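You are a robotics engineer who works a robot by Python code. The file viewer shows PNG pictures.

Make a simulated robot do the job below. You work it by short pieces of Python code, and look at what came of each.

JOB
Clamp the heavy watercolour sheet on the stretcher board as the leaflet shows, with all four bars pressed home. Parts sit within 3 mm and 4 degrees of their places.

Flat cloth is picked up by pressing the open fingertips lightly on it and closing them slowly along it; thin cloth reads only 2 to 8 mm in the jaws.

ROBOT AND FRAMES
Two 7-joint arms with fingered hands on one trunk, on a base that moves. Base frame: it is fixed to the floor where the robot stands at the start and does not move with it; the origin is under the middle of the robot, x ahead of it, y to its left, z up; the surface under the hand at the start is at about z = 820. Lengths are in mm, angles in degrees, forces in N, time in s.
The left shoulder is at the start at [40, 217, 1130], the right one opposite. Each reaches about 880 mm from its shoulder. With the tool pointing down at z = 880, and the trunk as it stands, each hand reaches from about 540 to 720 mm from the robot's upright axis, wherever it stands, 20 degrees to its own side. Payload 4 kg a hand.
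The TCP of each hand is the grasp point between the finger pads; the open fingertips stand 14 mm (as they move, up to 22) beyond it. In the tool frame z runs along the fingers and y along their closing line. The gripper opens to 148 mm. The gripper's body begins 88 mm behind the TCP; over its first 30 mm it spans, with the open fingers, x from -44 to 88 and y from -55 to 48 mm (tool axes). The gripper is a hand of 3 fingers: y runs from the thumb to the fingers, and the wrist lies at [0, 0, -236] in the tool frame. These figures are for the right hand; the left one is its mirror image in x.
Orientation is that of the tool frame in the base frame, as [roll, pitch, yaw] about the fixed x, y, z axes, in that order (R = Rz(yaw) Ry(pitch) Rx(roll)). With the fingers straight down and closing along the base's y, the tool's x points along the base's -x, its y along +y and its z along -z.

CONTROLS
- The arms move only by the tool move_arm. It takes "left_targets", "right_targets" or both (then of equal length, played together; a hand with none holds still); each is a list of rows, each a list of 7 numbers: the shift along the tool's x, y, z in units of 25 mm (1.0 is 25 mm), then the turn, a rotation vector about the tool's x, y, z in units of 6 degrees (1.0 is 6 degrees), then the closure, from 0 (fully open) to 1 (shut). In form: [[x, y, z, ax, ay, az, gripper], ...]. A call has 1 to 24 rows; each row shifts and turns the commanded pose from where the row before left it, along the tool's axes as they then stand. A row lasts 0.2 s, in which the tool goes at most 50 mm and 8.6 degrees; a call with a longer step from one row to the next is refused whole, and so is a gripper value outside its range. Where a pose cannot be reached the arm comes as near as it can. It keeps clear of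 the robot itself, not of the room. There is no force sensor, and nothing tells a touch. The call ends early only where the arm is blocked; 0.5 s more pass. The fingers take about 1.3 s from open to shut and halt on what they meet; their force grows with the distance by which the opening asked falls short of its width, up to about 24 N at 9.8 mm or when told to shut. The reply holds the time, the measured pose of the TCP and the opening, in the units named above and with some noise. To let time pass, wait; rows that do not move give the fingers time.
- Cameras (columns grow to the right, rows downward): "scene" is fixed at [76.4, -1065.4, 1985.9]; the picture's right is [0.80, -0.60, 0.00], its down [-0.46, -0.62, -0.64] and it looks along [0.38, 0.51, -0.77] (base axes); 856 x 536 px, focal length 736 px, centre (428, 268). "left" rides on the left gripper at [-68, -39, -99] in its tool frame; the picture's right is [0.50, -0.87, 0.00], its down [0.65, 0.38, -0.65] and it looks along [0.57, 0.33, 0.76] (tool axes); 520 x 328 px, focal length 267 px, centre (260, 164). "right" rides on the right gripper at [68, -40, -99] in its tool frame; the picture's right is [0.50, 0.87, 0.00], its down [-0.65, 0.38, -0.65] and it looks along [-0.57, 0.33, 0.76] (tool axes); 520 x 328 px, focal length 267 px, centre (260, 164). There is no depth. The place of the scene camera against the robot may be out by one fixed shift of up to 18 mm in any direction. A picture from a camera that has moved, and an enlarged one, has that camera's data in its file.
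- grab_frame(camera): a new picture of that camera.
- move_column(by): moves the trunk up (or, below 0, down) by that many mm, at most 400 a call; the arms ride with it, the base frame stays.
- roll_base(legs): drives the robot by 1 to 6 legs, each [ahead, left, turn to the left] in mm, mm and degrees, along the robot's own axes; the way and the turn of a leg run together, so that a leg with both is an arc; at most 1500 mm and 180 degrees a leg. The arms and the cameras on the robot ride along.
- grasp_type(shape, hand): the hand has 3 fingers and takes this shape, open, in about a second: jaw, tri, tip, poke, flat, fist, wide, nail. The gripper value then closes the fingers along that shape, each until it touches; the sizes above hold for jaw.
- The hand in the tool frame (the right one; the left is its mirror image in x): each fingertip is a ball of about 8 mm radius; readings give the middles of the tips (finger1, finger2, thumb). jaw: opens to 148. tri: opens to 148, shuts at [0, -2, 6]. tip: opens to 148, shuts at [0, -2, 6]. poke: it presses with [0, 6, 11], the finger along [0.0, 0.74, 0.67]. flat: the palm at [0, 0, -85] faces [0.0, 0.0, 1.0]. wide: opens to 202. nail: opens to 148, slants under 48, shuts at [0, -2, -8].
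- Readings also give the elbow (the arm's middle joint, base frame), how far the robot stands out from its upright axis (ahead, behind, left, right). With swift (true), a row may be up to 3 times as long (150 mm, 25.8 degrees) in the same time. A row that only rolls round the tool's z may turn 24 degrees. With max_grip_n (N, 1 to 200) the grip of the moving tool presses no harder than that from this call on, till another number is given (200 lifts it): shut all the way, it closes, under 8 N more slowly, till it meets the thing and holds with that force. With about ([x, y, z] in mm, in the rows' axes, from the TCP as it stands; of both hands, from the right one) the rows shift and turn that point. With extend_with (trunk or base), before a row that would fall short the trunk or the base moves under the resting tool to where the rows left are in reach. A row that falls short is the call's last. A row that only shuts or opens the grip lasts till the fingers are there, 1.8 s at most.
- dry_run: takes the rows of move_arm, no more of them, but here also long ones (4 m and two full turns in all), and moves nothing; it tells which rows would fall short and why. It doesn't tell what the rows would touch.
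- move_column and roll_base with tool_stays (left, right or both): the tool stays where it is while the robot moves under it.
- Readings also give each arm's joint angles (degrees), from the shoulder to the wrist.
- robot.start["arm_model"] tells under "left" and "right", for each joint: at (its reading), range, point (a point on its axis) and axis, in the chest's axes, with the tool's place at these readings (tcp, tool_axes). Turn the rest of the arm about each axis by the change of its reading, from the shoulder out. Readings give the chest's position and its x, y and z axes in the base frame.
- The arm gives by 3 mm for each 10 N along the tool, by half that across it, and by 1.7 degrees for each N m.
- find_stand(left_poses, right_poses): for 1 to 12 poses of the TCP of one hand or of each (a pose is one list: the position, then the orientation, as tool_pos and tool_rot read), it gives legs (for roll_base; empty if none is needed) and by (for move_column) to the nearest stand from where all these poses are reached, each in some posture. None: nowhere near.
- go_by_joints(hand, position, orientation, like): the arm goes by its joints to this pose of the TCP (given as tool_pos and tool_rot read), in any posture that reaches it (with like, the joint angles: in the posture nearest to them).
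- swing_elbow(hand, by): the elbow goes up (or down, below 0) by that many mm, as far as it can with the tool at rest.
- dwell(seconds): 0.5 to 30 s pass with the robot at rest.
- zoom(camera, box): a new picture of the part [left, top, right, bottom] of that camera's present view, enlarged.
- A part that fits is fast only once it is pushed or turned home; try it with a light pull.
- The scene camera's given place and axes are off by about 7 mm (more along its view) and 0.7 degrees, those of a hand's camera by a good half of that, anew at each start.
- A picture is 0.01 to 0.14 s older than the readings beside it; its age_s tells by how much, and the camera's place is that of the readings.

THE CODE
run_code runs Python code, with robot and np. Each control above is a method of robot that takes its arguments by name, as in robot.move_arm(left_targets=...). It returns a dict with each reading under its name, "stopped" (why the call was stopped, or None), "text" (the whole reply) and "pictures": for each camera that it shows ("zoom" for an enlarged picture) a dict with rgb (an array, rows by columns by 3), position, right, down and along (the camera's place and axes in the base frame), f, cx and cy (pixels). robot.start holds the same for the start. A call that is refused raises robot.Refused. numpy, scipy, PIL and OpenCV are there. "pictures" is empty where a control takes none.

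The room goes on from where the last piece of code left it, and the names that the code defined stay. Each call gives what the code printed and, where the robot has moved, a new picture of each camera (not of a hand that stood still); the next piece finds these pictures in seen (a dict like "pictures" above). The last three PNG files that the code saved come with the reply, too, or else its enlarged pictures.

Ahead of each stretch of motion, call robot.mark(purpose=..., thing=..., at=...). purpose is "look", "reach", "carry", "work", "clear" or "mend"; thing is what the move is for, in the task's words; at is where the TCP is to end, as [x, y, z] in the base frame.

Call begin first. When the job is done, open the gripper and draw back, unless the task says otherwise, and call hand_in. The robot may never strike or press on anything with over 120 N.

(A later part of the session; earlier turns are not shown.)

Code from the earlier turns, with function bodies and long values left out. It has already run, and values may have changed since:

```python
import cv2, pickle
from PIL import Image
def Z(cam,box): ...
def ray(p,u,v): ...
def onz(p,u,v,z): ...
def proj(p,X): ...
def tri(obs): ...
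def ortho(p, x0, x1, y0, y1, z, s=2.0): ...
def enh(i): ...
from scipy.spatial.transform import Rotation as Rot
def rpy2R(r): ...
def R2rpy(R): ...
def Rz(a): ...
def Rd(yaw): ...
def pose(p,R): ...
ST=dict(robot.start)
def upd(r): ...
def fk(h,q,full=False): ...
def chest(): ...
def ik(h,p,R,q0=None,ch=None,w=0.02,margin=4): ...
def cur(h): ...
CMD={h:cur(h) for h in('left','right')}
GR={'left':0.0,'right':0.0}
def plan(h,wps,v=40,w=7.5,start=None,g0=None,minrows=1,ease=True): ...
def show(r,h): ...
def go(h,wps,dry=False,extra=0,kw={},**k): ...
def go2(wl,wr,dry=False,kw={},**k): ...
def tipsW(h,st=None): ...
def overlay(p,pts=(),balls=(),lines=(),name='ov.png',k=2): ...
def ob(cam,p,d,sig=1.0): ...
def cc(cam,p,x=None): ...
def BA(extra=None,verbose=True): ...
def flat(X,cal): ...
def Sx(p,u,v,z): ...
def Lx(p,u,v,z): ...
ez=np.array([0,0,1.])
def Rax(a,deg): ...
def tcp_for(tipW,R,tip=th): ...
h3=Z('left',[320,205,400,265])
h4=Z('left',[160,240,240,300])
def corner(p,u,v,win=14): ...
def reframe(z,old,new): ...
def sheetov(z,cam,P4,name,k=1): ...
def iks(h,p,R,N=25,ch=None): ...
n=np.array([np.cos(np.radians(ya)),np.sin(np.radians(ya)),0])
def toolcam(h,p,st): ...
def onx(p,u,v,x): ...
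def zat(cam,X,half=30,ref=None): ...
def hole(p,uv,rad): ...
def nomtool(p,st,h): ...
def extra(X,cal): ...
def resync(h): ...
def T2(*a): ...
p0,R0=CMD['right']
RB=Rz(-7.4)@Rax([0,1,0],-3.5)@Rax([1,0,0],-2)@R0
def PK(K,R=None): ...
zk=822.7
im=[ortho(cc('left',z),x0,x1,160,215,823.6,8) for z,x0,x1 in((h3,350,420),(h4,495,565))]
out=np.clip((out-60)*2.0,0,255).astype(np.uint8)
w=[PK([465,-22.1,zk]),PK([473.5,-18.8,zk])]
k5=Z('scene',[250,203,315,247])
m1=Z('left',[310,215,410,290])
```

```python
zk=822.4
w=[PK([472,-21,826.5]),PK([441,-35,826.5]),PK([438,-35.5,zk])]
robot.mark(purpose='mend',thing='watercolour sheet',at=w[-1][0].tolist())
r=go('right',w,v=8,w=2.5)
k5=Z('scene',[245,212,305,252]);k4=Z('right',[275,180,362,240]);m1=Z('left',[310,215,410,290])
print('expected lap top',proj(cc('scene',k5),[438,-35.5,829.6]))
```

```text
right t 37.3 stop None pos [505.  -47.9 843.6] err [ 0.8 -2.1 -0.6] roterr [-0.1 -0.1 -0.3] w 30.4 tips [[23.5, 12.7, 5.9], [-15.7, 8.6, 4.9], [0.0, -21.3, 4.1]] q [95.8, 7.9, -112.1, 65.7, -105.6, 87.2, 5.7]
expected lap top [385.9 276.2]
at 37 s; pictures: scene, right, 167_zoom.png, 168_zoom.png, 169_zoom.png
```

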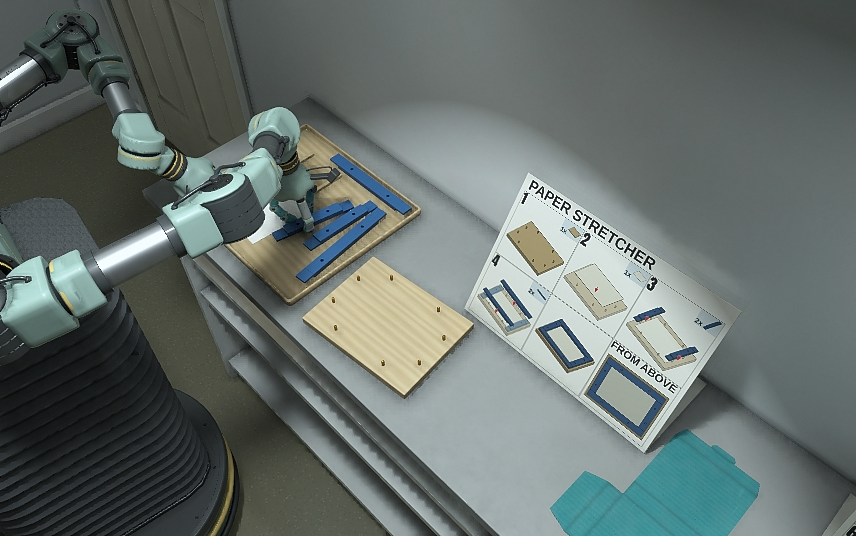

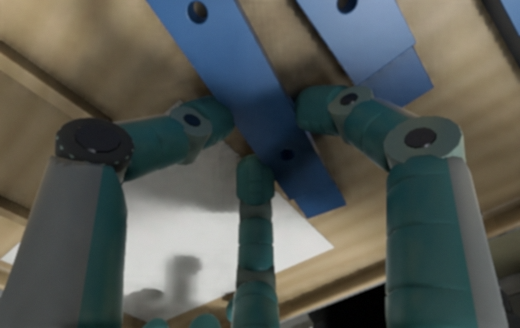

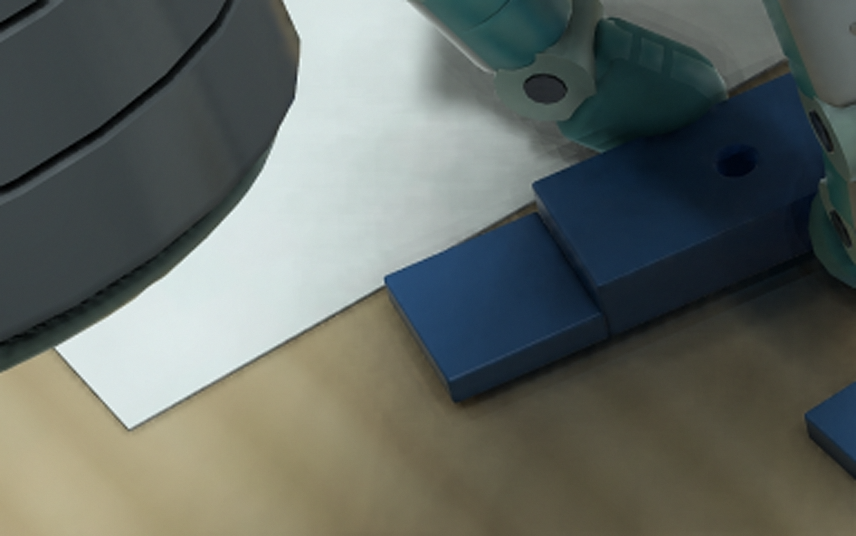

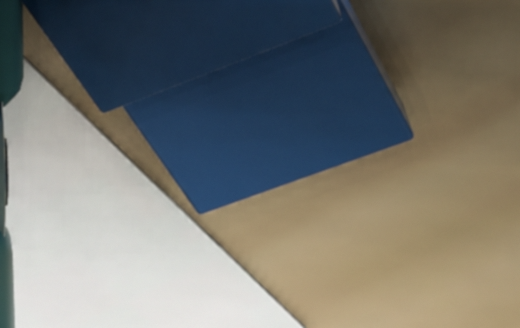

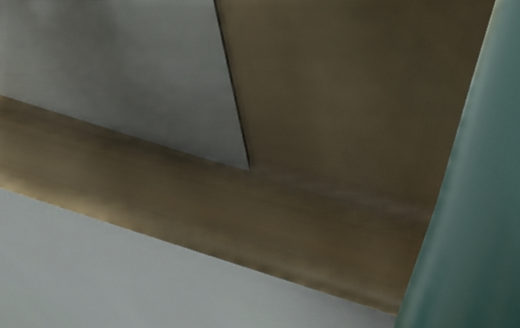

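```python
Kc=Sx(k5,384,279,829.6);nr=Sx(k5,129,428,824.3);e2=Sx(k5,380,289,824.3);print(Kc,nr,e2,corner(m1,249,168,12))
dE=(e2-nr)/np.linalg.norm(e2-nr);tE=np.array([-dE[1],dE[0],0]);gap=(nr-Kc)@tE;print('yaw',np.degrees(np.arctan2(dE[1],dE[0])),'gap',gap)
Kr=onz(cc('right',k4),200,213,829.6);er=onz(cc('right',k4),200,224,824.3);print('gap by right cam',(er-Kr)@tE)
k4a=k4
Kp=np.array([438,-35.5,zk])+tE*(gap+0.3+1.3);print(Kp)
robot.mark(purpose='work',thing='watercolour sheet',at=PK(Kp)[0].tolist())
r=go('right',[PK(Kp)],v=1.5,extra=1)
k5=Z('scene',[245,212,305,252]);k4=Z('right',[275,180,362,240]);m1=Z('left',[310,215,410,290])
print('expected lap top',proj(cc('scene',k5),[Kp[0]-0.6,Kp[1]-0.3,829.6]),corner(m1,249,168,12),corner(k4a,200,213,10),corner(k4,200,213,10))
```

```text
[437.5 -35.9 829.6] [392.  -35.1 824.3] [437.6 -32.6 824.3] (249.13711547851562, 169.9445037841797)
yaw 3.0818846394591892 gap 3.239921640761231
gap by right cam 3.805613238887576
[437.7 -30.7 822.4]
right t 39.4 stop None pos [504.  -43.2 843. ] err [ 0.  -2.2 -1.2] roterr [-0.1 -0.1 -0.3] w 31.3 tips [[23.9, 14.2, 5.6], [-17.3, 7.8, 5.2], [-0.1, -22.4, 5.3]] q [95.7, 7.2, -112.0, 65.1, -105.5, 87.3, 5.6]
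expected lap top [367.  261.4] (249.03146362304688, 169.76573181152344) (200.0, 213.0) (200.4886016845703, 222.6891326904297)
at 39 s; pictures: scene, right, 172_zoom.png, 173_zoom.png, 174_zoom.png
```

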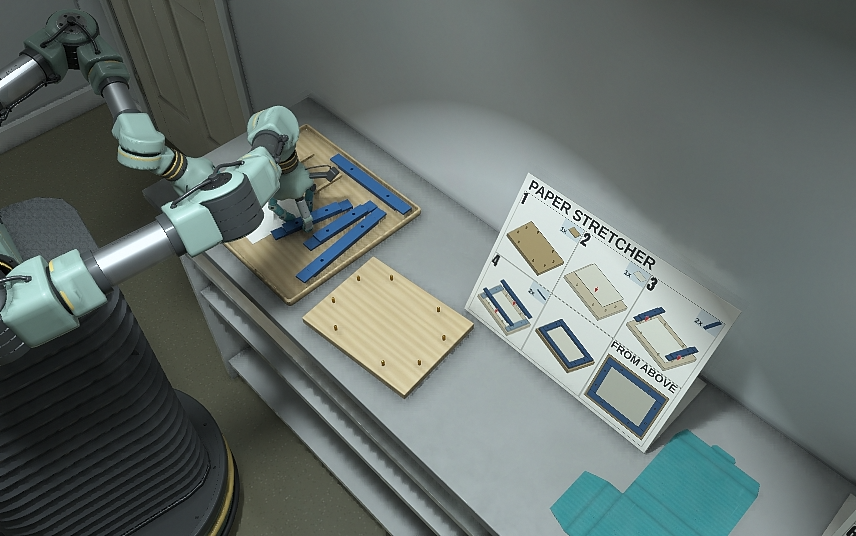

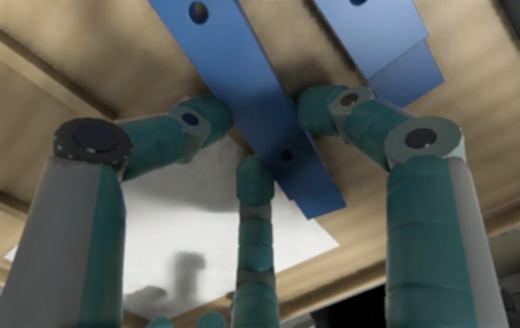

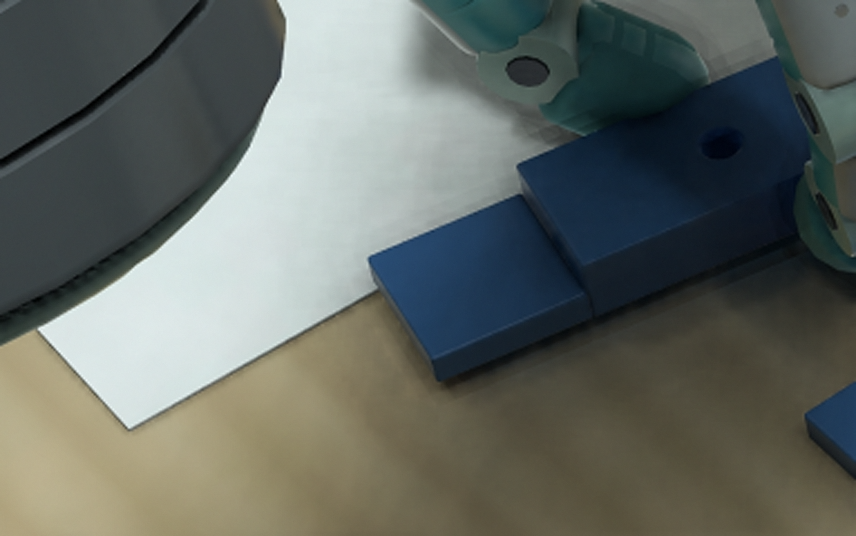

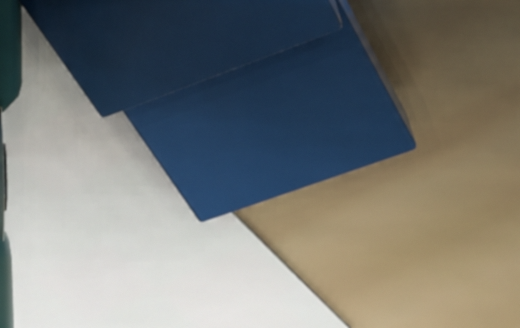

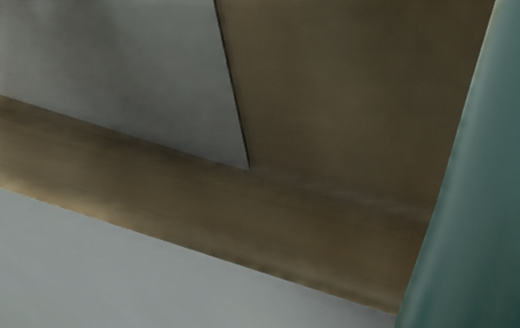

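```python
RBold=RB
RB=Rz(-9.4)@Rax([0,1,0],-5)@Rax([1,0,0],-2.5)@R0
zk=820.7
w=[PK([437,-32,825.5],RBold),PK([392,-38.5,824.5]),PK([388.2,-37.0,zk])]
go('right',w,v=10,w=2.5,dry=True)
robot.mark(purpose='mend',thing='watercolour sheet',at=w[-1][0].tolist())
r=go('right',w,v=10,w=2.5)
print(tipsW('right'))
k5=Z('scene',[232,220,292,260]);k4=Z('right',[275,180,362,240])
```

```text
8 every row is in reach
right fingertips at the last pose, as now bent (base frame): [[451.0, -78.0, 838.0], [441.0, -38.0, 836.0], [475.0, -42.0, 839.0]]
right t 42.5 stop None pos [453.6 -50.1 842.5] err [ 0.1 -0.7 -1.8] roterr [-0.2  0.   0.1] w 32.3 tips [[23.9, 14.2, 5.6], [-18.0, 8.3, 5.4], [-0.3, -23.1, 4.9]] q [97.9, 12.6, -112.3, 83.4, -110.4, 85.7, 21.6]
[[450.3 -77.9 838.3]
 [439.4 -37.2 835.2]
 [475.1 -41.1 838.7]]
at 43 s; pictures: scene, right, 178_zoom.png, 179_zoom.png
```

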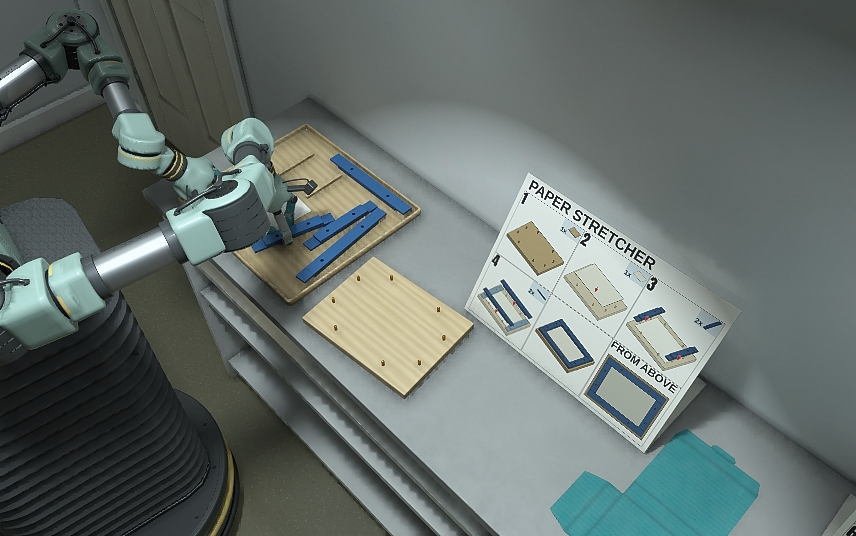

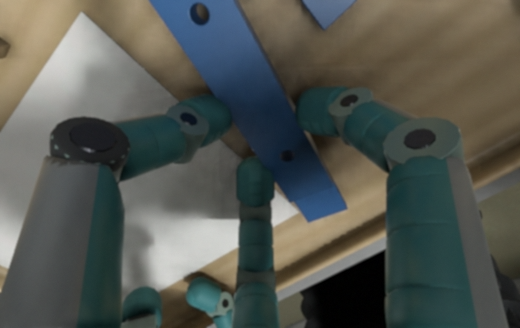

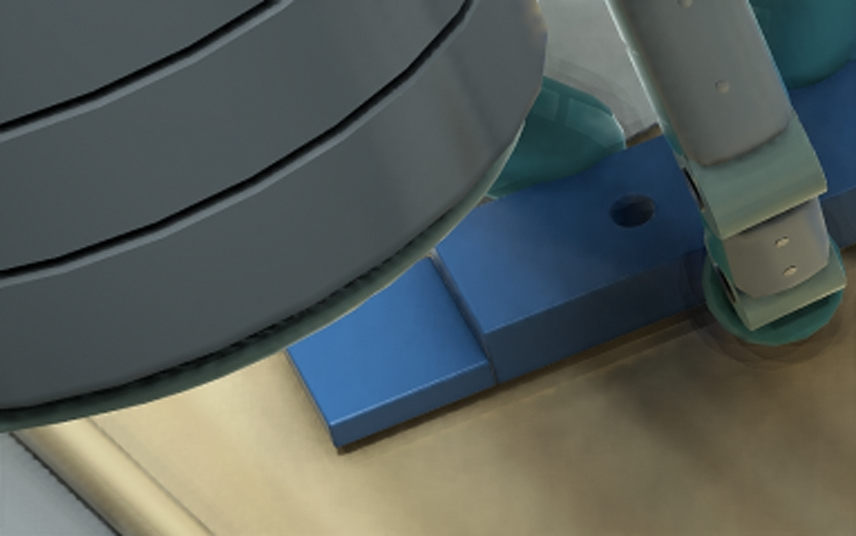

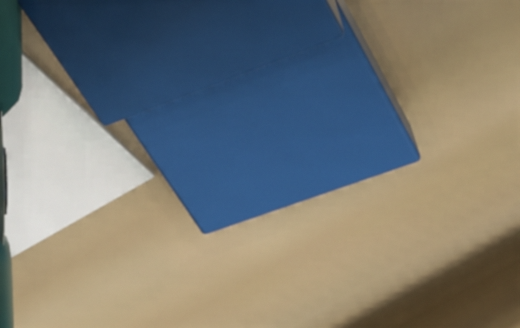

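```python
def barstate(k4,lapl,lapr,body,sheet,sheetW=np.array([392,-35.1,824.3])):
    q=cc('right',k4)
    # shift the camera sideways so that the sheet's corner falls on its known place
    S_=onz(q,*sheet,824.3);sh=sheetW-S_;q=dict(q);q['position']=q['position']+sh
    out=[]
    for z in(829.1,829.6,830.1):
        A=onz(q,*lapl,z)
        zs=np.linspace(826,834,81);dd=[np.linalg.norm(onz(q,*lapr,zz)-A) for zz in zs]
        a=np.array([np.cos(np.radians(-7)),np.sin(np.radians(-7)),0]);m=np.array([-a[1],a[0],0])
        out.append((z,A.round(2),round((sheetW-A)@m,2),round((sheetW-A)@a,2),onz(q,*lapr,z+1).round(1)))
    return sh,out
sh,o=barstate(k4,(204,233),(420,158),None,(153,176));print(sh);[print(x) for x in o]
q=dict(cc('right',k4));q['position']=q['position']+sh
print('lapr tri',tri([(q,420,158),(cc('scene',k5),332,425)]),'bl',tri([(q,105,125),(cc('scene',k5),435,247)]), 'lapl(s)',Sx(k5,286,349,829.6))
k4a=k4
```

```text
[ 1.7 -0.1  0. ]
(829.1, array([384.9, -37. , 829.1]), np.float64(2.81), np.float64(6.86), array([382. , -63.3, 830.1]))
(829.6, array([385.4, -37.3, 829.6]), np.float64(2.98), np.float64(6.32), array([382.5, -63.4, 830.6]))
(830.1, array([385.9, -37.5, 830.1]), np.float64(3.15), np.float64(5.78), array([383.1, -63.5, 831.1]))
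lapr tri (array([383.5, -63.5, 831.7]), array([0.2, 0.2])) bl (array([412.6, -41.6, 835.1]), array([1.3, 1.3])) lapl(s) [385.7 -43.4 829.6]
at 43 s; pictures: none, as the robot has not moved
```

```python
a_=np.array([np.cos(np.radians(-7)),np.sin(np.radians(-7)),0]);m_=np.array([-a_[1],a_[0],0])
# corner as it now sits in the hand
Kn=np.array([385.4,-37.7,823.6]);Kt=CMD['right'][1].T@(Kn-CMD['right'][0])
RB=Rax(a_,2)@RB
K1=Kn+2.5*a_+2.9*m_
robot.mark(purpose='mend',thing='watercolour sheet',at=PK(K1)[0].tolist())
r=go('right',[PK(K1)],v=1.5,w=1,extra=1)
k5=Z('scene',[232,220,292,260]);k4=Z('right',[275,180,362,240]);m1=Z('left',[310,215,410,290]);print(corner(m1,249,168,12))
```

```text
right t 44.0 stop None pos [457.8 -49.  842.3] err [ 1.6 -1.5 -1.8] roterr [-0.   0.2  0.2] w 32.3 tips [[23.9, 14.2, 5.6], [-17.8, 8.0, 4.4], [-0.3, -22.3, 4.7]] q [97.1, 13.6, -111.2, 83.6, -110.1, 84.2, 21.6]
(248.88479614257812, 169.62567138671875)
at 44 s; pictures: scene, 182_zoom.png, 183_zoom.png, 184_zoom.png
```

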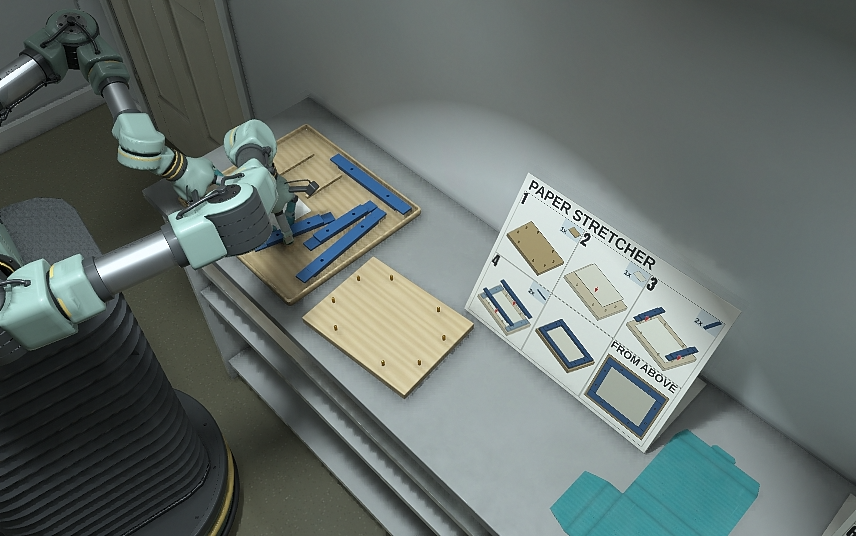

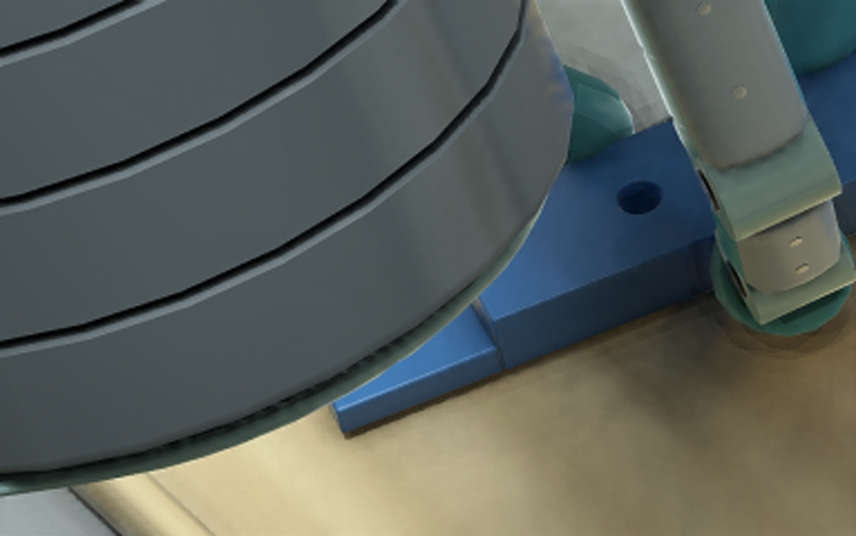

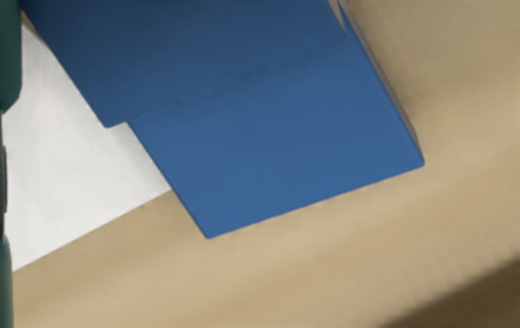

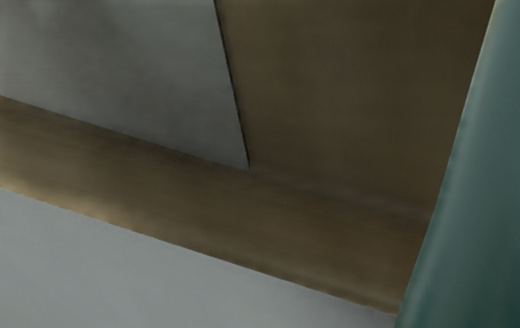

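```python
def edgepts(p,a,b,N=25,w=7,ch=2):
    g=cv2.GaussianBlur(p['rgb'][...,ch].astype(np.float32),(0,0),0.8);a=np.array(a,float);b=np.array(b,float)
    d=(b-a)/np.linalg.norm(b-a);nn=np.array([-d[1],d[0]]);out=[];s=np.arange(-w,w+.01,.25)
    for t in np.linspace(0,1,N):
        c0=a+(b-a)*t;P=c0+s[:,None]*nn-0.5
        pr=cv2.remap(g,P[:,0:1].astype(np.float32),P[:,1:2].astype(np.float32),cv2.INTER_LINEAR)[:,0]
        gr=np.abs(np.gradient(pr));i=gr.argmax();sl=slice(max(i-5,0),i+6);out.append(c0+nn*(s[sl]*gr[sl]).sum()/gr[sl].sum())
    return np.array(out)
def fitline(P):
    P=np.array(P)
    for _ in range(3):
        c0=P.mean(0);d=np.linalg.svd(P-c0)[2][0];res=np.linalg.norm((P-c0)-np.outer((P-c0)@d,d),axis=1);P=P[res<max(2.5*np.median(res),1e-6)]
    return c0,d
def isect(l1,l2):
    t=np.linalg.lstsq(np.array([l1[1],-l2[1]]).T,l2[0]-l1[0],rcond=None)[0];return l1[0]+t[0]*l1[1]
k7=Z('right',[70,0,230,110])
```

```text
at 44 s; pictures: 186_zoom.png
```

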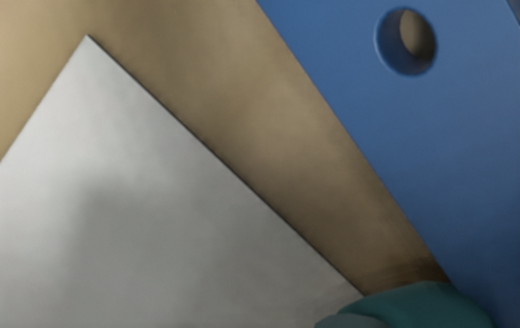

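```python
q4=cc('right',k4);q7=cc('right',k7)
ln=fitline([onz(q4,*u,824.3)[:2] for u in edgepts(k4,(20,267),(160,195))])
lr=fitline([onz(q7,*u,824.3)[:2] for u in edgepts(k7,(100,47),(350,282))]+[onz(q4,23,25,824.3)[:2]])
Cn=isect(ln,lr);print(Cn,np.degrees(np.arctan(lr[1][1]/lr[1][0])),onz(q7,87,35,824.3),np.linalg.norm(onz(q7,87,35,824.3)[:2]-Cn))
uv=proj(q4,[*Cn,824.3]);print(uv)
sh,o=barstate(k4,(208,238),(424,164),None,uv);print(sh);[print(x) for x in o]
q=dict(q4);q['position']=q['position']+sh
print('lapr tri',tri([(q,424,164),(cc('scene',k5),337,411)]))
```

```text
[390.5 -35.8] 3.432051423796643 [542.1 -26.8 824.3] 151.86855729239807
[187.9 180.7]
[1.5 0.7 0. ]
(829.1, array([386.9, -34.2, 829.1]), np.float64(-0.24), np.float64(5.2), array([385. , -61. , 830.1]))
(829.6, array([387.4, -34.5, 829.6]), np.float64(-0.05), np.float64(4.65), array([385.6, -61.1, 830.6]))
(830.1, array([387.9, -34.8, 830.1]), np.float64(0.15), np.float64(4.09), array([386.1, -61.3, 831.1]))
lapr tri (array([385.7, -60.9, 831. ]), array([0.3, 0.3]))
at 44 s; pictures: none, as the robot has not moved
```

```python
k4a=k4
K2=K1+1.1*m_
robot.mark(purpose='work',thing='watercolour sheet',at=PK(K2)[0].tolist())
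r=go('right',[PK(K2)],v=0.4,w=1,extra=1,ease=False)
k4=Z('right',[275,180,362,240]);m1=Z('left',[310,215,410,290]);print(corner(m1,249,168,12))
def lapfit(z):
    l=fitline(edgepts(z,(178,193),(202,230),ch=0));e=fitline(edgepts(z,(230,231),(405,171),ch=0));s=fitline(edgepts(z,(20,267),(160,197)))
    return isect(l,e),e[1].round(4),isect(l,s)
print(lapfit(k4a));print(lapfit(k4))
Image.fromarray(np.vstack([k4a['rgb'],k4['rgb']])).resize((1040,1312),Image.BICUBIC).save('a.png')
```

```text
right t 45.2 stop None pos [458.5 -47.3 844.1] err [ 2.2 -0.9 -0. ] roterr [-0.   0.2  0.2] w 31.7 tips [[24.6, 14.1, 7.6], [-18.6, 9.2, 5.2], [0.3, -23.1, 6.3]] q [97.2, 13.5, -111.1, 83.4, -110.0, 84.3, 21.5]
(248.70399475097656, 169.671875)
(array([206.7, 239.8]), array([ 0.9, -0.3]), array([172. , 189.1]))
(array([211.3, 235.4]), array([ 0.9, -0.3]), array([175.8, 184. ]))
at 45 s; pictures: scene, a.png
```

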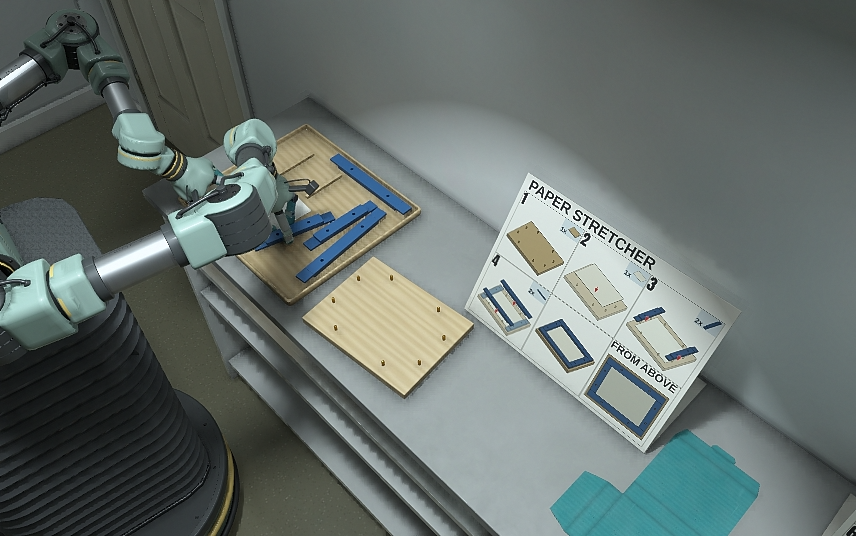

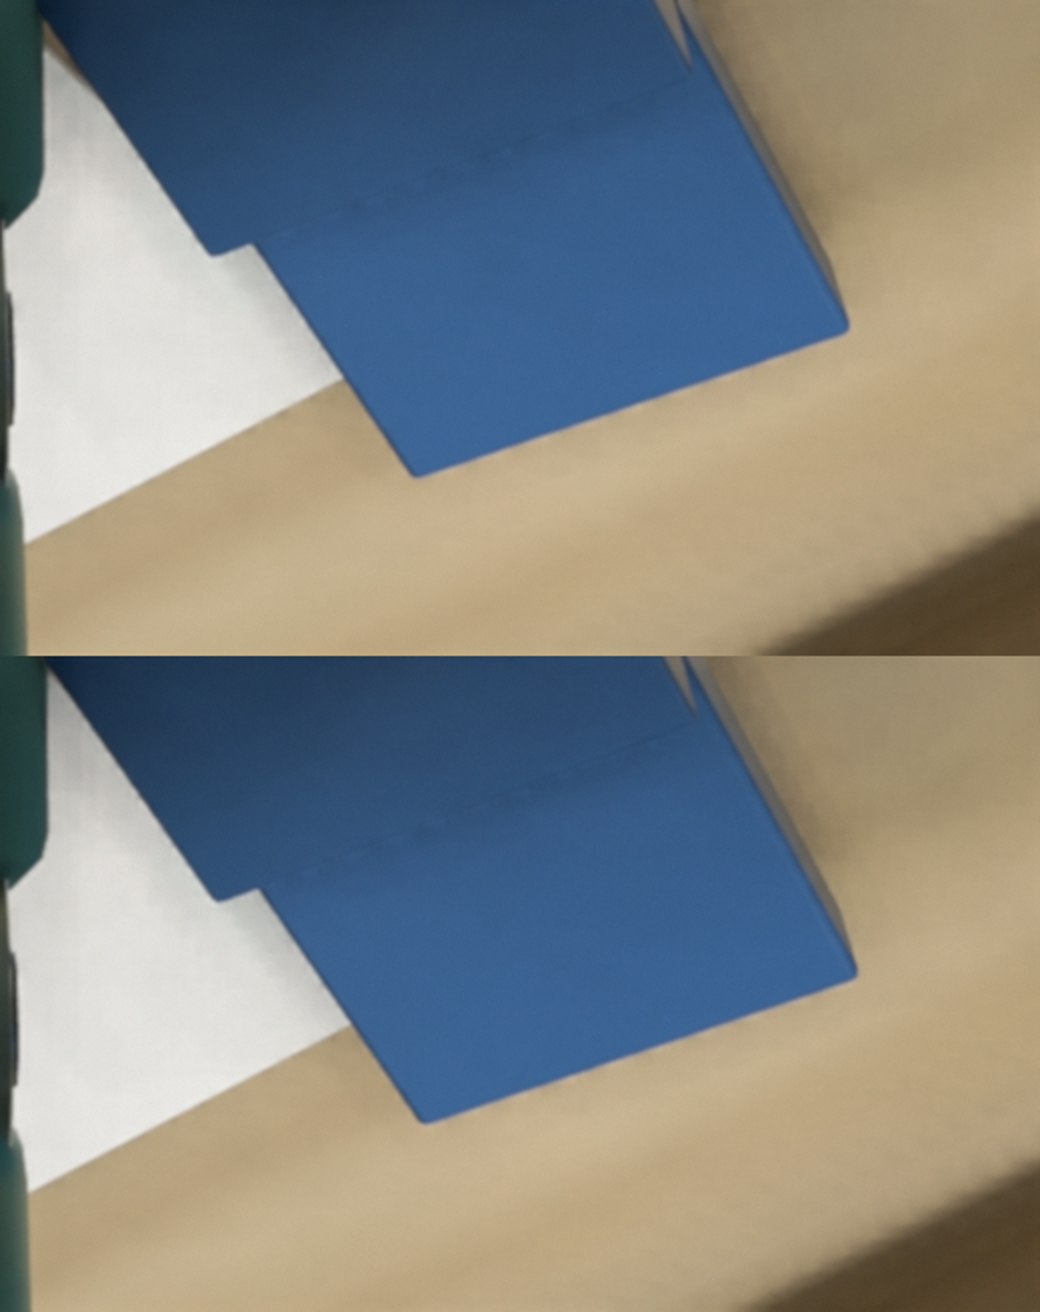

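```python
nlW=np.array([381.2,173.8,824.]);P0=np.array([392,-35.1,824.]);Lr=np.linalg.norm(nlW-P0);tl=(nlW-P0)/Lr
hs=[1,2.5,5,8.5,13,18,23.5,29,34.5,40,45,49.5,52.5,54]
def arcK(h): return K2+tl*(Lr-np.sqrt(Lr**2-max(h-0.7,0)**2)+np.interp(h,[0,5,54],[0.1,0.3,0.6]))+ez*h
def rows_from(h,poses,grips):
    pc,Rc=CMD[h];rows=[]
    for (pn,Rn),g in zip(poses,grips):
        rows.append([float(x) for x in np.r_[Rc.T@(pn-pc)/25,np.degrees(Rot.from_matrix(Rc.T@Rn).as_rotvec())/6,g]]);pc,Rc=pn,Rn
    return rows
pr=[PK(arcK(h))[:2] for h in hs];rr=rows_from('right',pr,[GR['right']]*len(hs))
pl=[(CMD['left'][0]+min((i+1)/4,1)*(-4*n+ez*1),CMD['left'][1]) for i in range(len(hs))];rl=rows_from('left',pl,[GR['left']]*len(hs))
d=robot.dry_run(left_targets=rl,right_targets=rr);print(d['text'])
if 'every row is in reach' in d['text']:
    robot.mark(purpose='work',thing='watercolour sheet',at=pr[-1][0].tolist())
    r=upd(robot.move_arm(left_targets=rl,right_targets=rr));CMD['left']=pl[-1];CMD['right']=pr[-1]
    show(r,'left');show(r,'right')
    k4=Z('right',[275,180,362,240])
```

```text
every row is in reach
left fingertips at the last pose, as now bent (base frame): [[421.0, 51.0, 875.0], [413.0, 109.0, 861.0], [373.0, 67.0, 840.0]]
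right fingertips at the last pose, as now bent (base frame): [[454.0, -67.0, 890.0], [442.0, -27.0, 890.0], [478.0, -31.0, 892.0]]
left t 48.6 stop None pos [404.6  75.4 854.6] err [ 0.5 -0.2 -1.5] roterr [-0.1 -0.   0.2] w 53.1 tips [[-29.1, 17.5, -4.1], [30.2, 17.4, -3.6], [0.0, -35.5, -3.4]] q [95.3, 28.8, -113.1, 125.8, -159.7, 84.2, -82.4]
right t 48.6 stop None pos [456.8 -39.2 896.4] err [ 0.8 -0.3 -1.7] roterr [0.  0.1 0.2] w 30.3 tips [[20.3, 12.6, 6.2], [-20.5, 11.9, 5.7], [0.3, -23.1, 6.3]] q [102.5, 13.1, -109.5, 83.7, -106.9, 88.8, 19.0]
at 49 s; pictures: scene, right, left, 193_zoom.png
```

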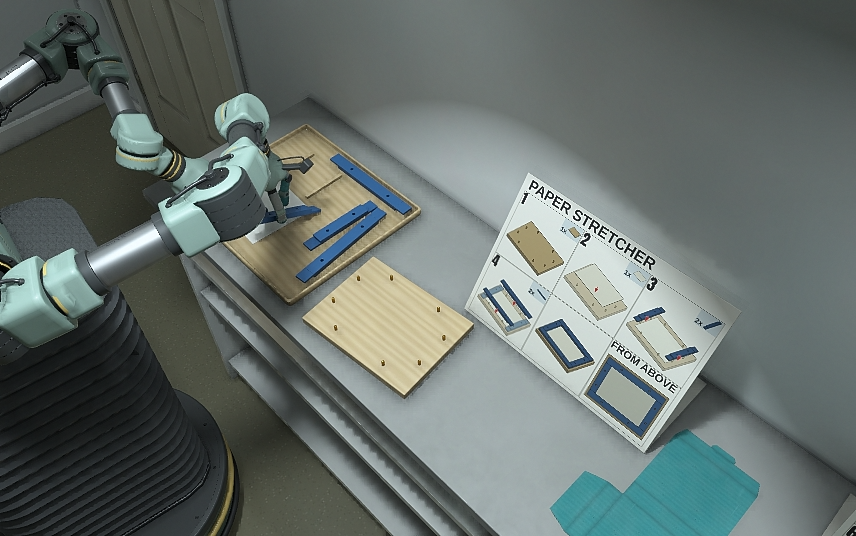

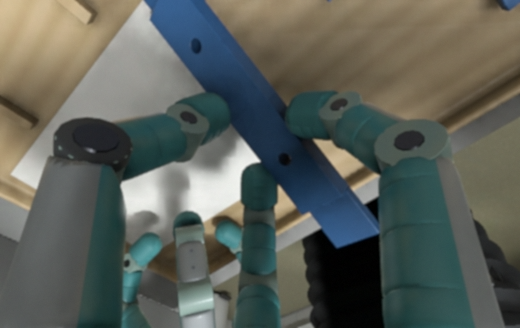

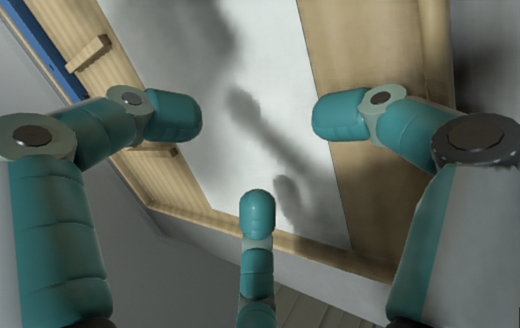

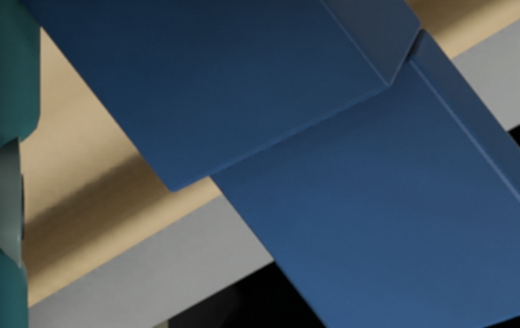

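```python
n1=Z('scene',[240,170,340,245]);n2=Z('right',[120,0,420,270]);m1=Z('left',[310,215,410,290]);print(corner(m1,235,172,14))
```

```text
(228.2748260498047, 161.1827850341797)
at 49 s; pictures: 195_zoom.png, 196_zoom.png, 197_zoom.png
```

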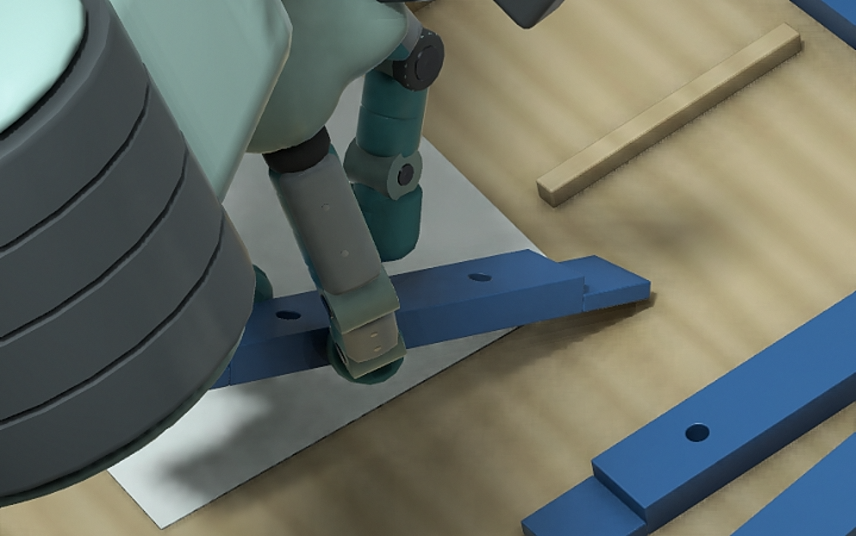

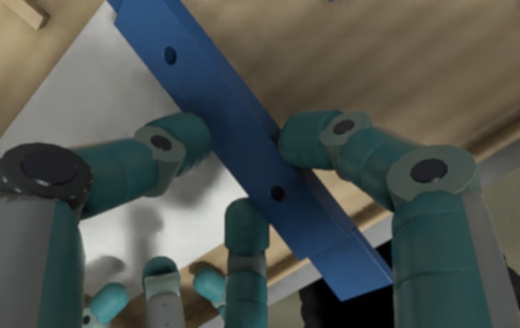

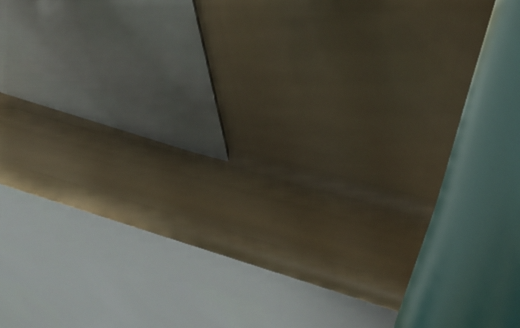

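```python
hn,e1=T2(('scene',n1,288,315),('right',n2,278,193));hf,e2=T2(('scene',n1,480,277),('right',n2,170,56))
d=hf-hn;print(hn,e1,hf,e2,np.linalg.norm(d),'yaw',np.degrees(np.arctan2(d[1],d[0])),'pitch',np.degrees(np.arcsin(d[2]/np.linalg.norm(d))))
print('far right bottom',Sx(n1,651,299,823.6),'far left top',Sx(n1,594,255,829))
print('sheet',Sx(n1,162,528,824.3),Sx(n1,520,327,824.3),'tips',tipsW('right'))
```

```text
[440.9 -45.6 892.6] [0.2 0.2] [503.9 -37.  862.2] [0.1 0.1] 70.4504866351552 yaw 7.756529347702315 pitch -25.534932462530627
far right bottom [555.4 -40.2 823.6] far left top [548.9 -18.9 829. ]
sheet [392.2 -35.  824.3] [517.3 -27.3 824.3] tips [[453.6 -62.9 890.5]
 [438.4 -25.1 888.9]
 [478.6 -30.6 891.7]]
at 49 s; pictures: none, as the robot has not moved
```

```python
p1,R1=CMD['right'];pin=np.array([446,-44,891.]);pt=R1.T@(pin-p1)
R2_=Rz(-12)@Rax([0,1,0],-10)@R1
p2=np.array([443,-58,837.])-R2_@pt
print(p2,(np.array(ST['right_fingertips'])@R2_.T+p2))
robot.mark(purpose='mend',thing='short bar',at=p2.tolist())
pm=(p1+p2)/2+[0,-5,0]
r=go('right',[(pm,Rz(-8)@Rax([0,1,0],-5)@R1,None),(p2,R2_,None)],v=12,w=4)
r=go('right',[(p2,R2_,0.68),(p2+[0,0,1],R2_,0.68)],v=1,ease=False,minrows=2)
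n1=Z('scene',[240,195,345,265])
```

```text
[452.4 -54.8 845.8] [[445.4 -77.6 839.3]
 [439.  -37.5 835.1]
 [476.1 -51.1 844.9]]
right t 50.6 stop None pos [454.1 -56.5 845.9] err [ 1.7 -1.7  0.1] roterr [-0.3 -0.3  0. ] w 30.5 tips [[21.6, 12.2, 6.2], [-19.3, 11.2, 6.5], [0.3, -23.1, 6.3]] q [98.9, 14.8, -113.1, 94.2, -122.9, 83.7, 47.1]
right t 51.9 stop None pos [454.3 -56.8 846.3] err [ 1.9 -2.  -0.5] roterr [-0.4  0.   0.1] w 47.4 tips [[26.6, 16.6, 6.1], [-27.7, 14.9, 6.1], [-0.6, -31.7, 6.0]] q [98.9, 14.8, -113.0, 93.9, -122.4, 83.8, 46.5]
at 52 s; pictures: scene, right, 200_zoom.png
```

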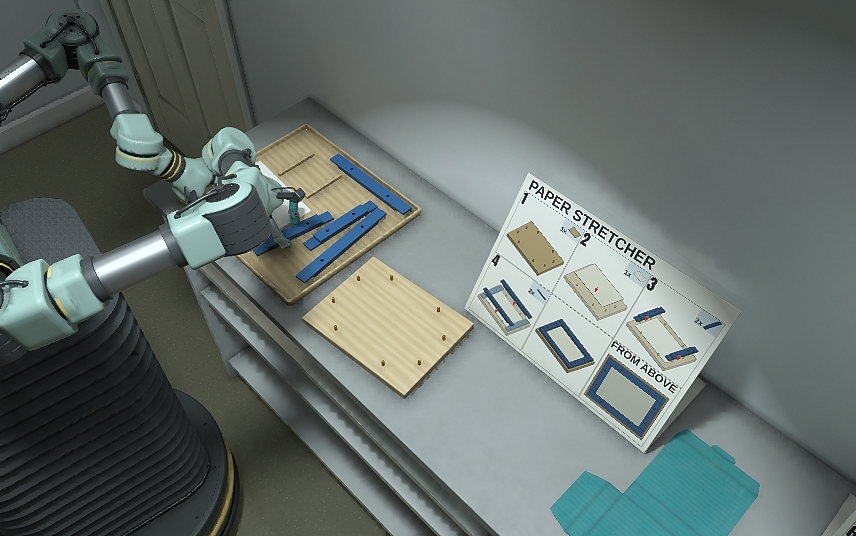

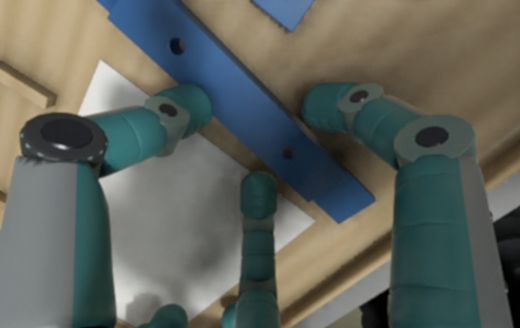

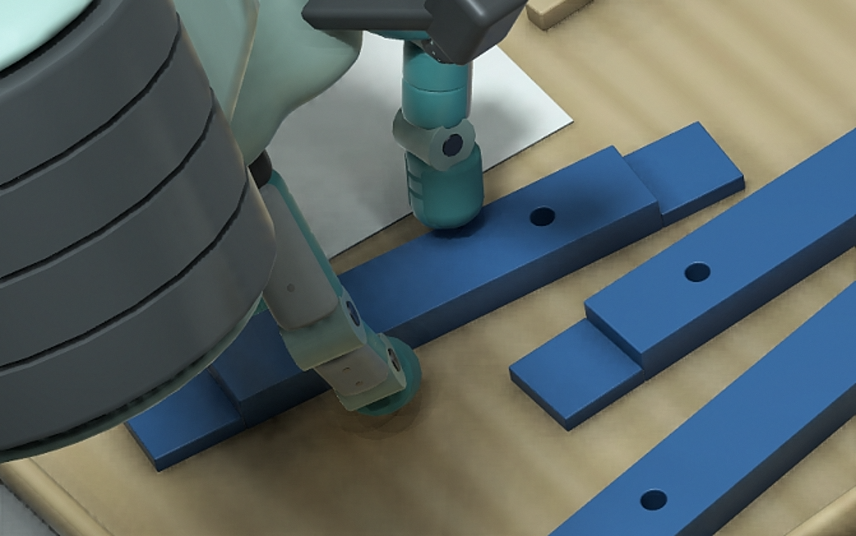

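```python
hf=Sx(n1,*hole(n1,(541,215),12)[0],835.7);fl_=Sx(n1,698,122,829.6);fr_=Sx(n1,744,178,829.6);nr_=Sx(n1,154,457,829.6)
d=fr_-nr_;beta=np.degrees(np.arctan2(d[1],d[0]));print(hf,fl_,fr_,nr_,np.linalg.norm(d),np.linalg.norm(fl_-fr_),beta)
a_=d/np.linalg.norm(d);m_=np.array([-a_[1],a_[0],0]);Cb=hf-35.1*a_;print('centre',Cb,(nr_+fl_)/2)
print('s2 lap',Sx(n1,509,368,829.6),Sx(n1,566,417,829.6),'sheet fr',Sx(n1,573,122,824.3))
for rr_ in(32,27):
  for off in(-2,0):
    P=Cb+off*a_+m_*7
    print(rr_,off,[ (P+(rr_+2)*(np.cos(np.radians(A))*a_+np.sin(np.radians(A))*m_))[:2] for A in(90,210,330)])
```

```text
[509.6 -62.5 835.7] [565.7 -51.7 829.6] [564.6 -77.8 829.6] [383.3 -70.9 829.6] 181.4814123536783 26.15809197931596 -2.1936445024776408
centre [474.6 -61.1 835.7] [474.5 -61.3 829.6]
s2 lap [ 475.9 -100.   829.6] [ 479.3 -124.4  829.6] sheet fr [539.5 -25.9 824.3]
32 -2 [array([474.1, -20.1]), array([442.8, -69.9]), array([501.6, -72.2])]
32 0 [array([476.1, -20.2]), array([444.8, -70. ]), array([503.6, -72.3])]
27 -2 [array([473.9, -25.1]), array([447.2, -67.6]), array([497.4, -69.5])]
27 0 [array([475.9, -25.2]), array([449.2, -67.7]), array([499.4, -69.6])]
at 52 s; pictures: none, as the robot has not moved
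```

```python
RG=Rd(180+beta)
pG=Cb-3*a_-8*m_;pG[2]=839.0
p1,R1=CMD['right']
w=[(p1+[3,-1,24],Rz(8)@Rax([0,1,0],4)@R1,0.68),(pG+[0,0,30],RG,0.68),(pG+[0,0,16],RG,0.68)]
go('right',w,v=20,w=8,dry=True)
robot.mark(purpose='mend',thing='short bar',at=pG.tolist())
r=go('right',w,v=20,w=8);print(tipsW('right'))
n1=Z('scene',[240,190,345,260]);n2=Z('right',[130,0,410,260])
```

```text
13 every row is in reach
right fingertips at the last pose, as now bent (base frame): [[498.0, -87.0, 848.0], [444.0, -84.0, 847.0], [473.0, -38.0, 847.0]]
right t 54.9 stop None pos [471.2 -68.6 854.2] err [-0.1  0.4 -0.8] roterr [-0.2  0.   0.3] w 48.0 tips [[26.6, 16.6, 6.1], [-26.8, 16.1, 6.0], [-0.6, -31.7, 6.0]] q [99.9, 13.7, -115.3, 76.0, -98.7, 83.6, -54.5]
[[497.2 -86.1 848.2]
 [443.9 -83.8 848.3]
 [471.7 -36.9 848.1]]
at 55 s; pictures: scene, right, 204_zoom.png, 205_zoom.png
```

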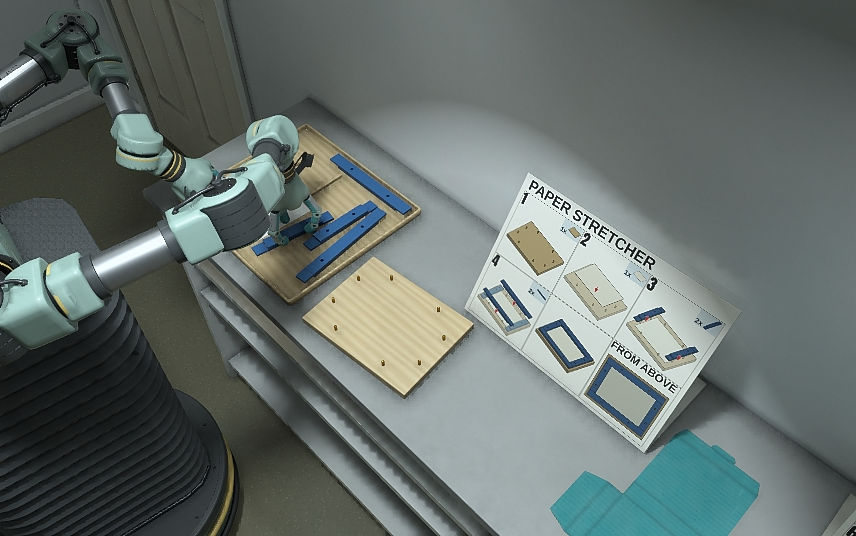

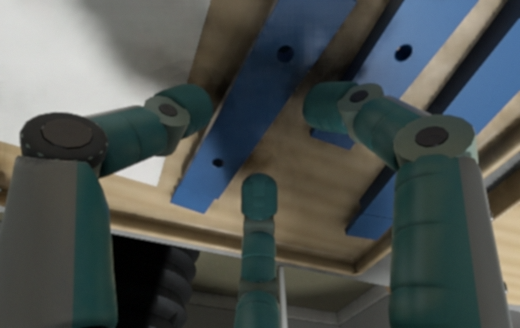

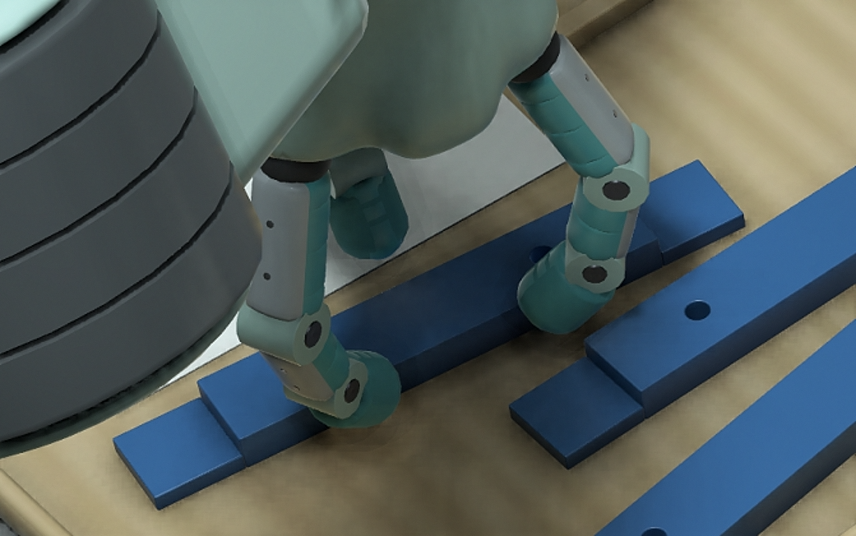

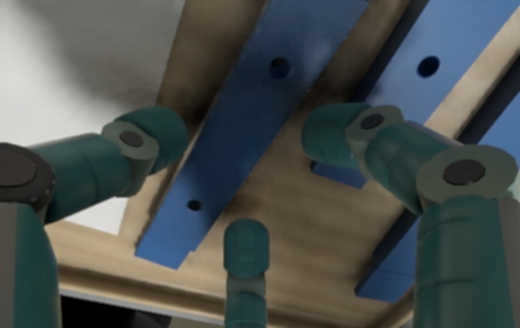

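```python
pG2=pG+0.5*m_
robot.mark(purpose='mend',thing='short bar',at=pG2.tolist())
r=go('right',[(pG2,RG,0.68)],v=6);print(tipsW('right'))
n1a=Z('scene',[240,190,345,260])
r=go('right',[(pG2,RG,0.775)],minrows=2,extra=2);print(tipsW('right'))
n1=Z('scene',[240,190,345,260]);n2=Z('right',[130,0,410,260])
```

```text
right t 56.1 stop None pos [472.1 -69.3 840.5] err [ 0.8 -0.8  1.5] roterr [-0.1 -0.1 -0. ] w 48.0 tips [[26.6, 16.6, 6.1], [-26.8, 16.1, 6.0], [-0.6, -31.7, 6.0]] q [98.4, 13.5, -115.6, 75.7, -99.5, 82.3, -53.6]
[[498.1 -86.9 834.5]
 [444.7 -84.4 834.5]
 [472.7 -37.6 834.4]]
right t 57.9 stop None pos [472.4 -68.3 839.8] err [1.1 0.2 0.8] roterr [ 0.2 -0.   0.1] w 34.5 tips [[11.6, 10.7, 3.6], [-15.2, 10.8, 3.0], [0.3, -25.5, 4.7]] q [98.2, 13.6, -115.4, 75.6, -99.3, 82.1, -53.8]
[[483.6 -79.4 836.2]
 [456.8 -78.5 836.8]
 [473.6 -42.8 835.2]]
at 58 s; pictures: scene, right, 208_zoom.png, 210_zoom.png, 211_zoom.png
```

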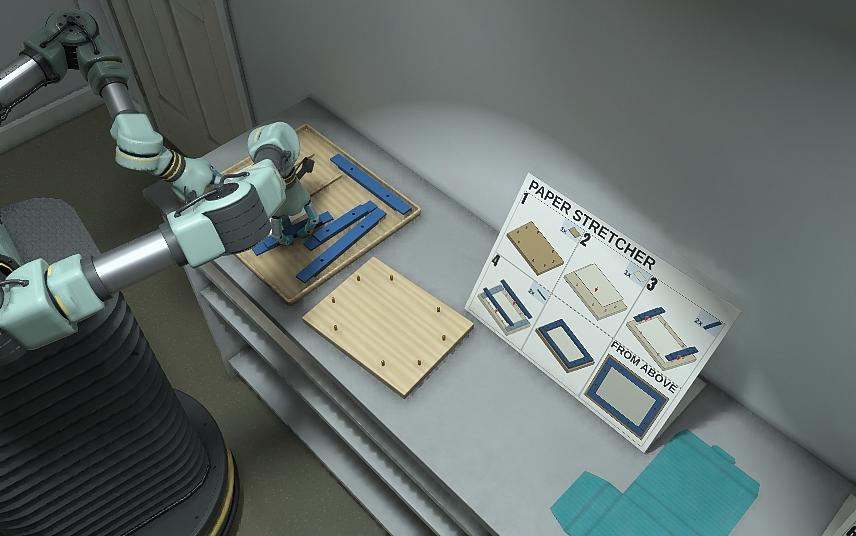

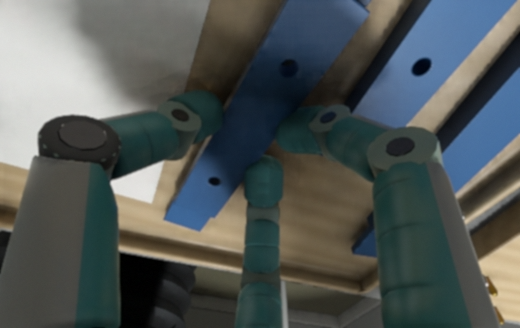

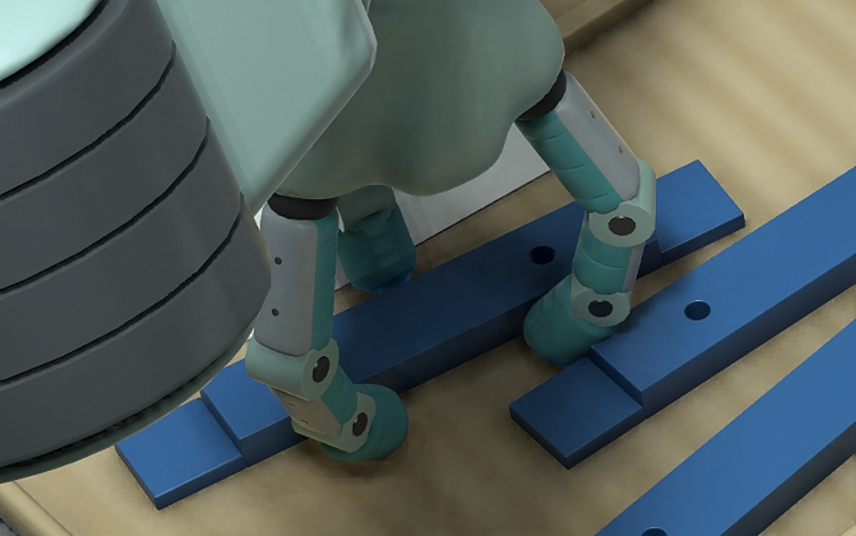

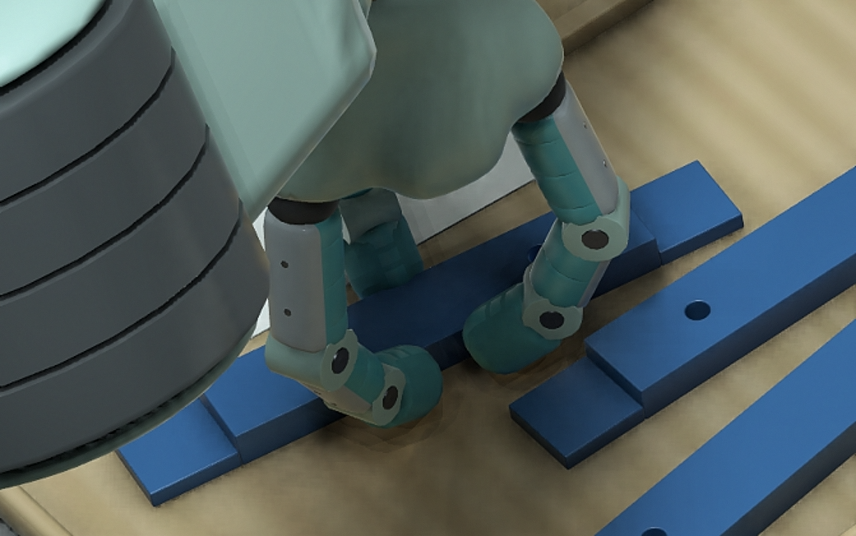

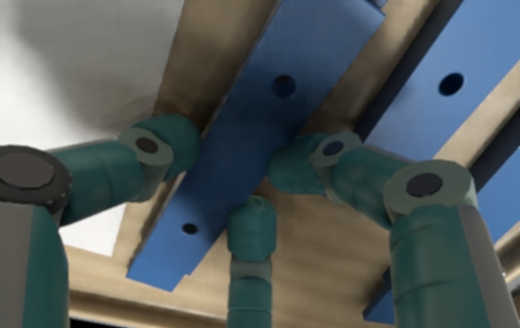

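```python
k4=Z('right',[130,170,225,240]);k5=Z('scene',[235,222,295,262]);k6=Z('right',[250,0,380,90])
```

```text
at 58 s; pictures: 213_zoom.png, 214_zoom.png, 215_zoom.png
```

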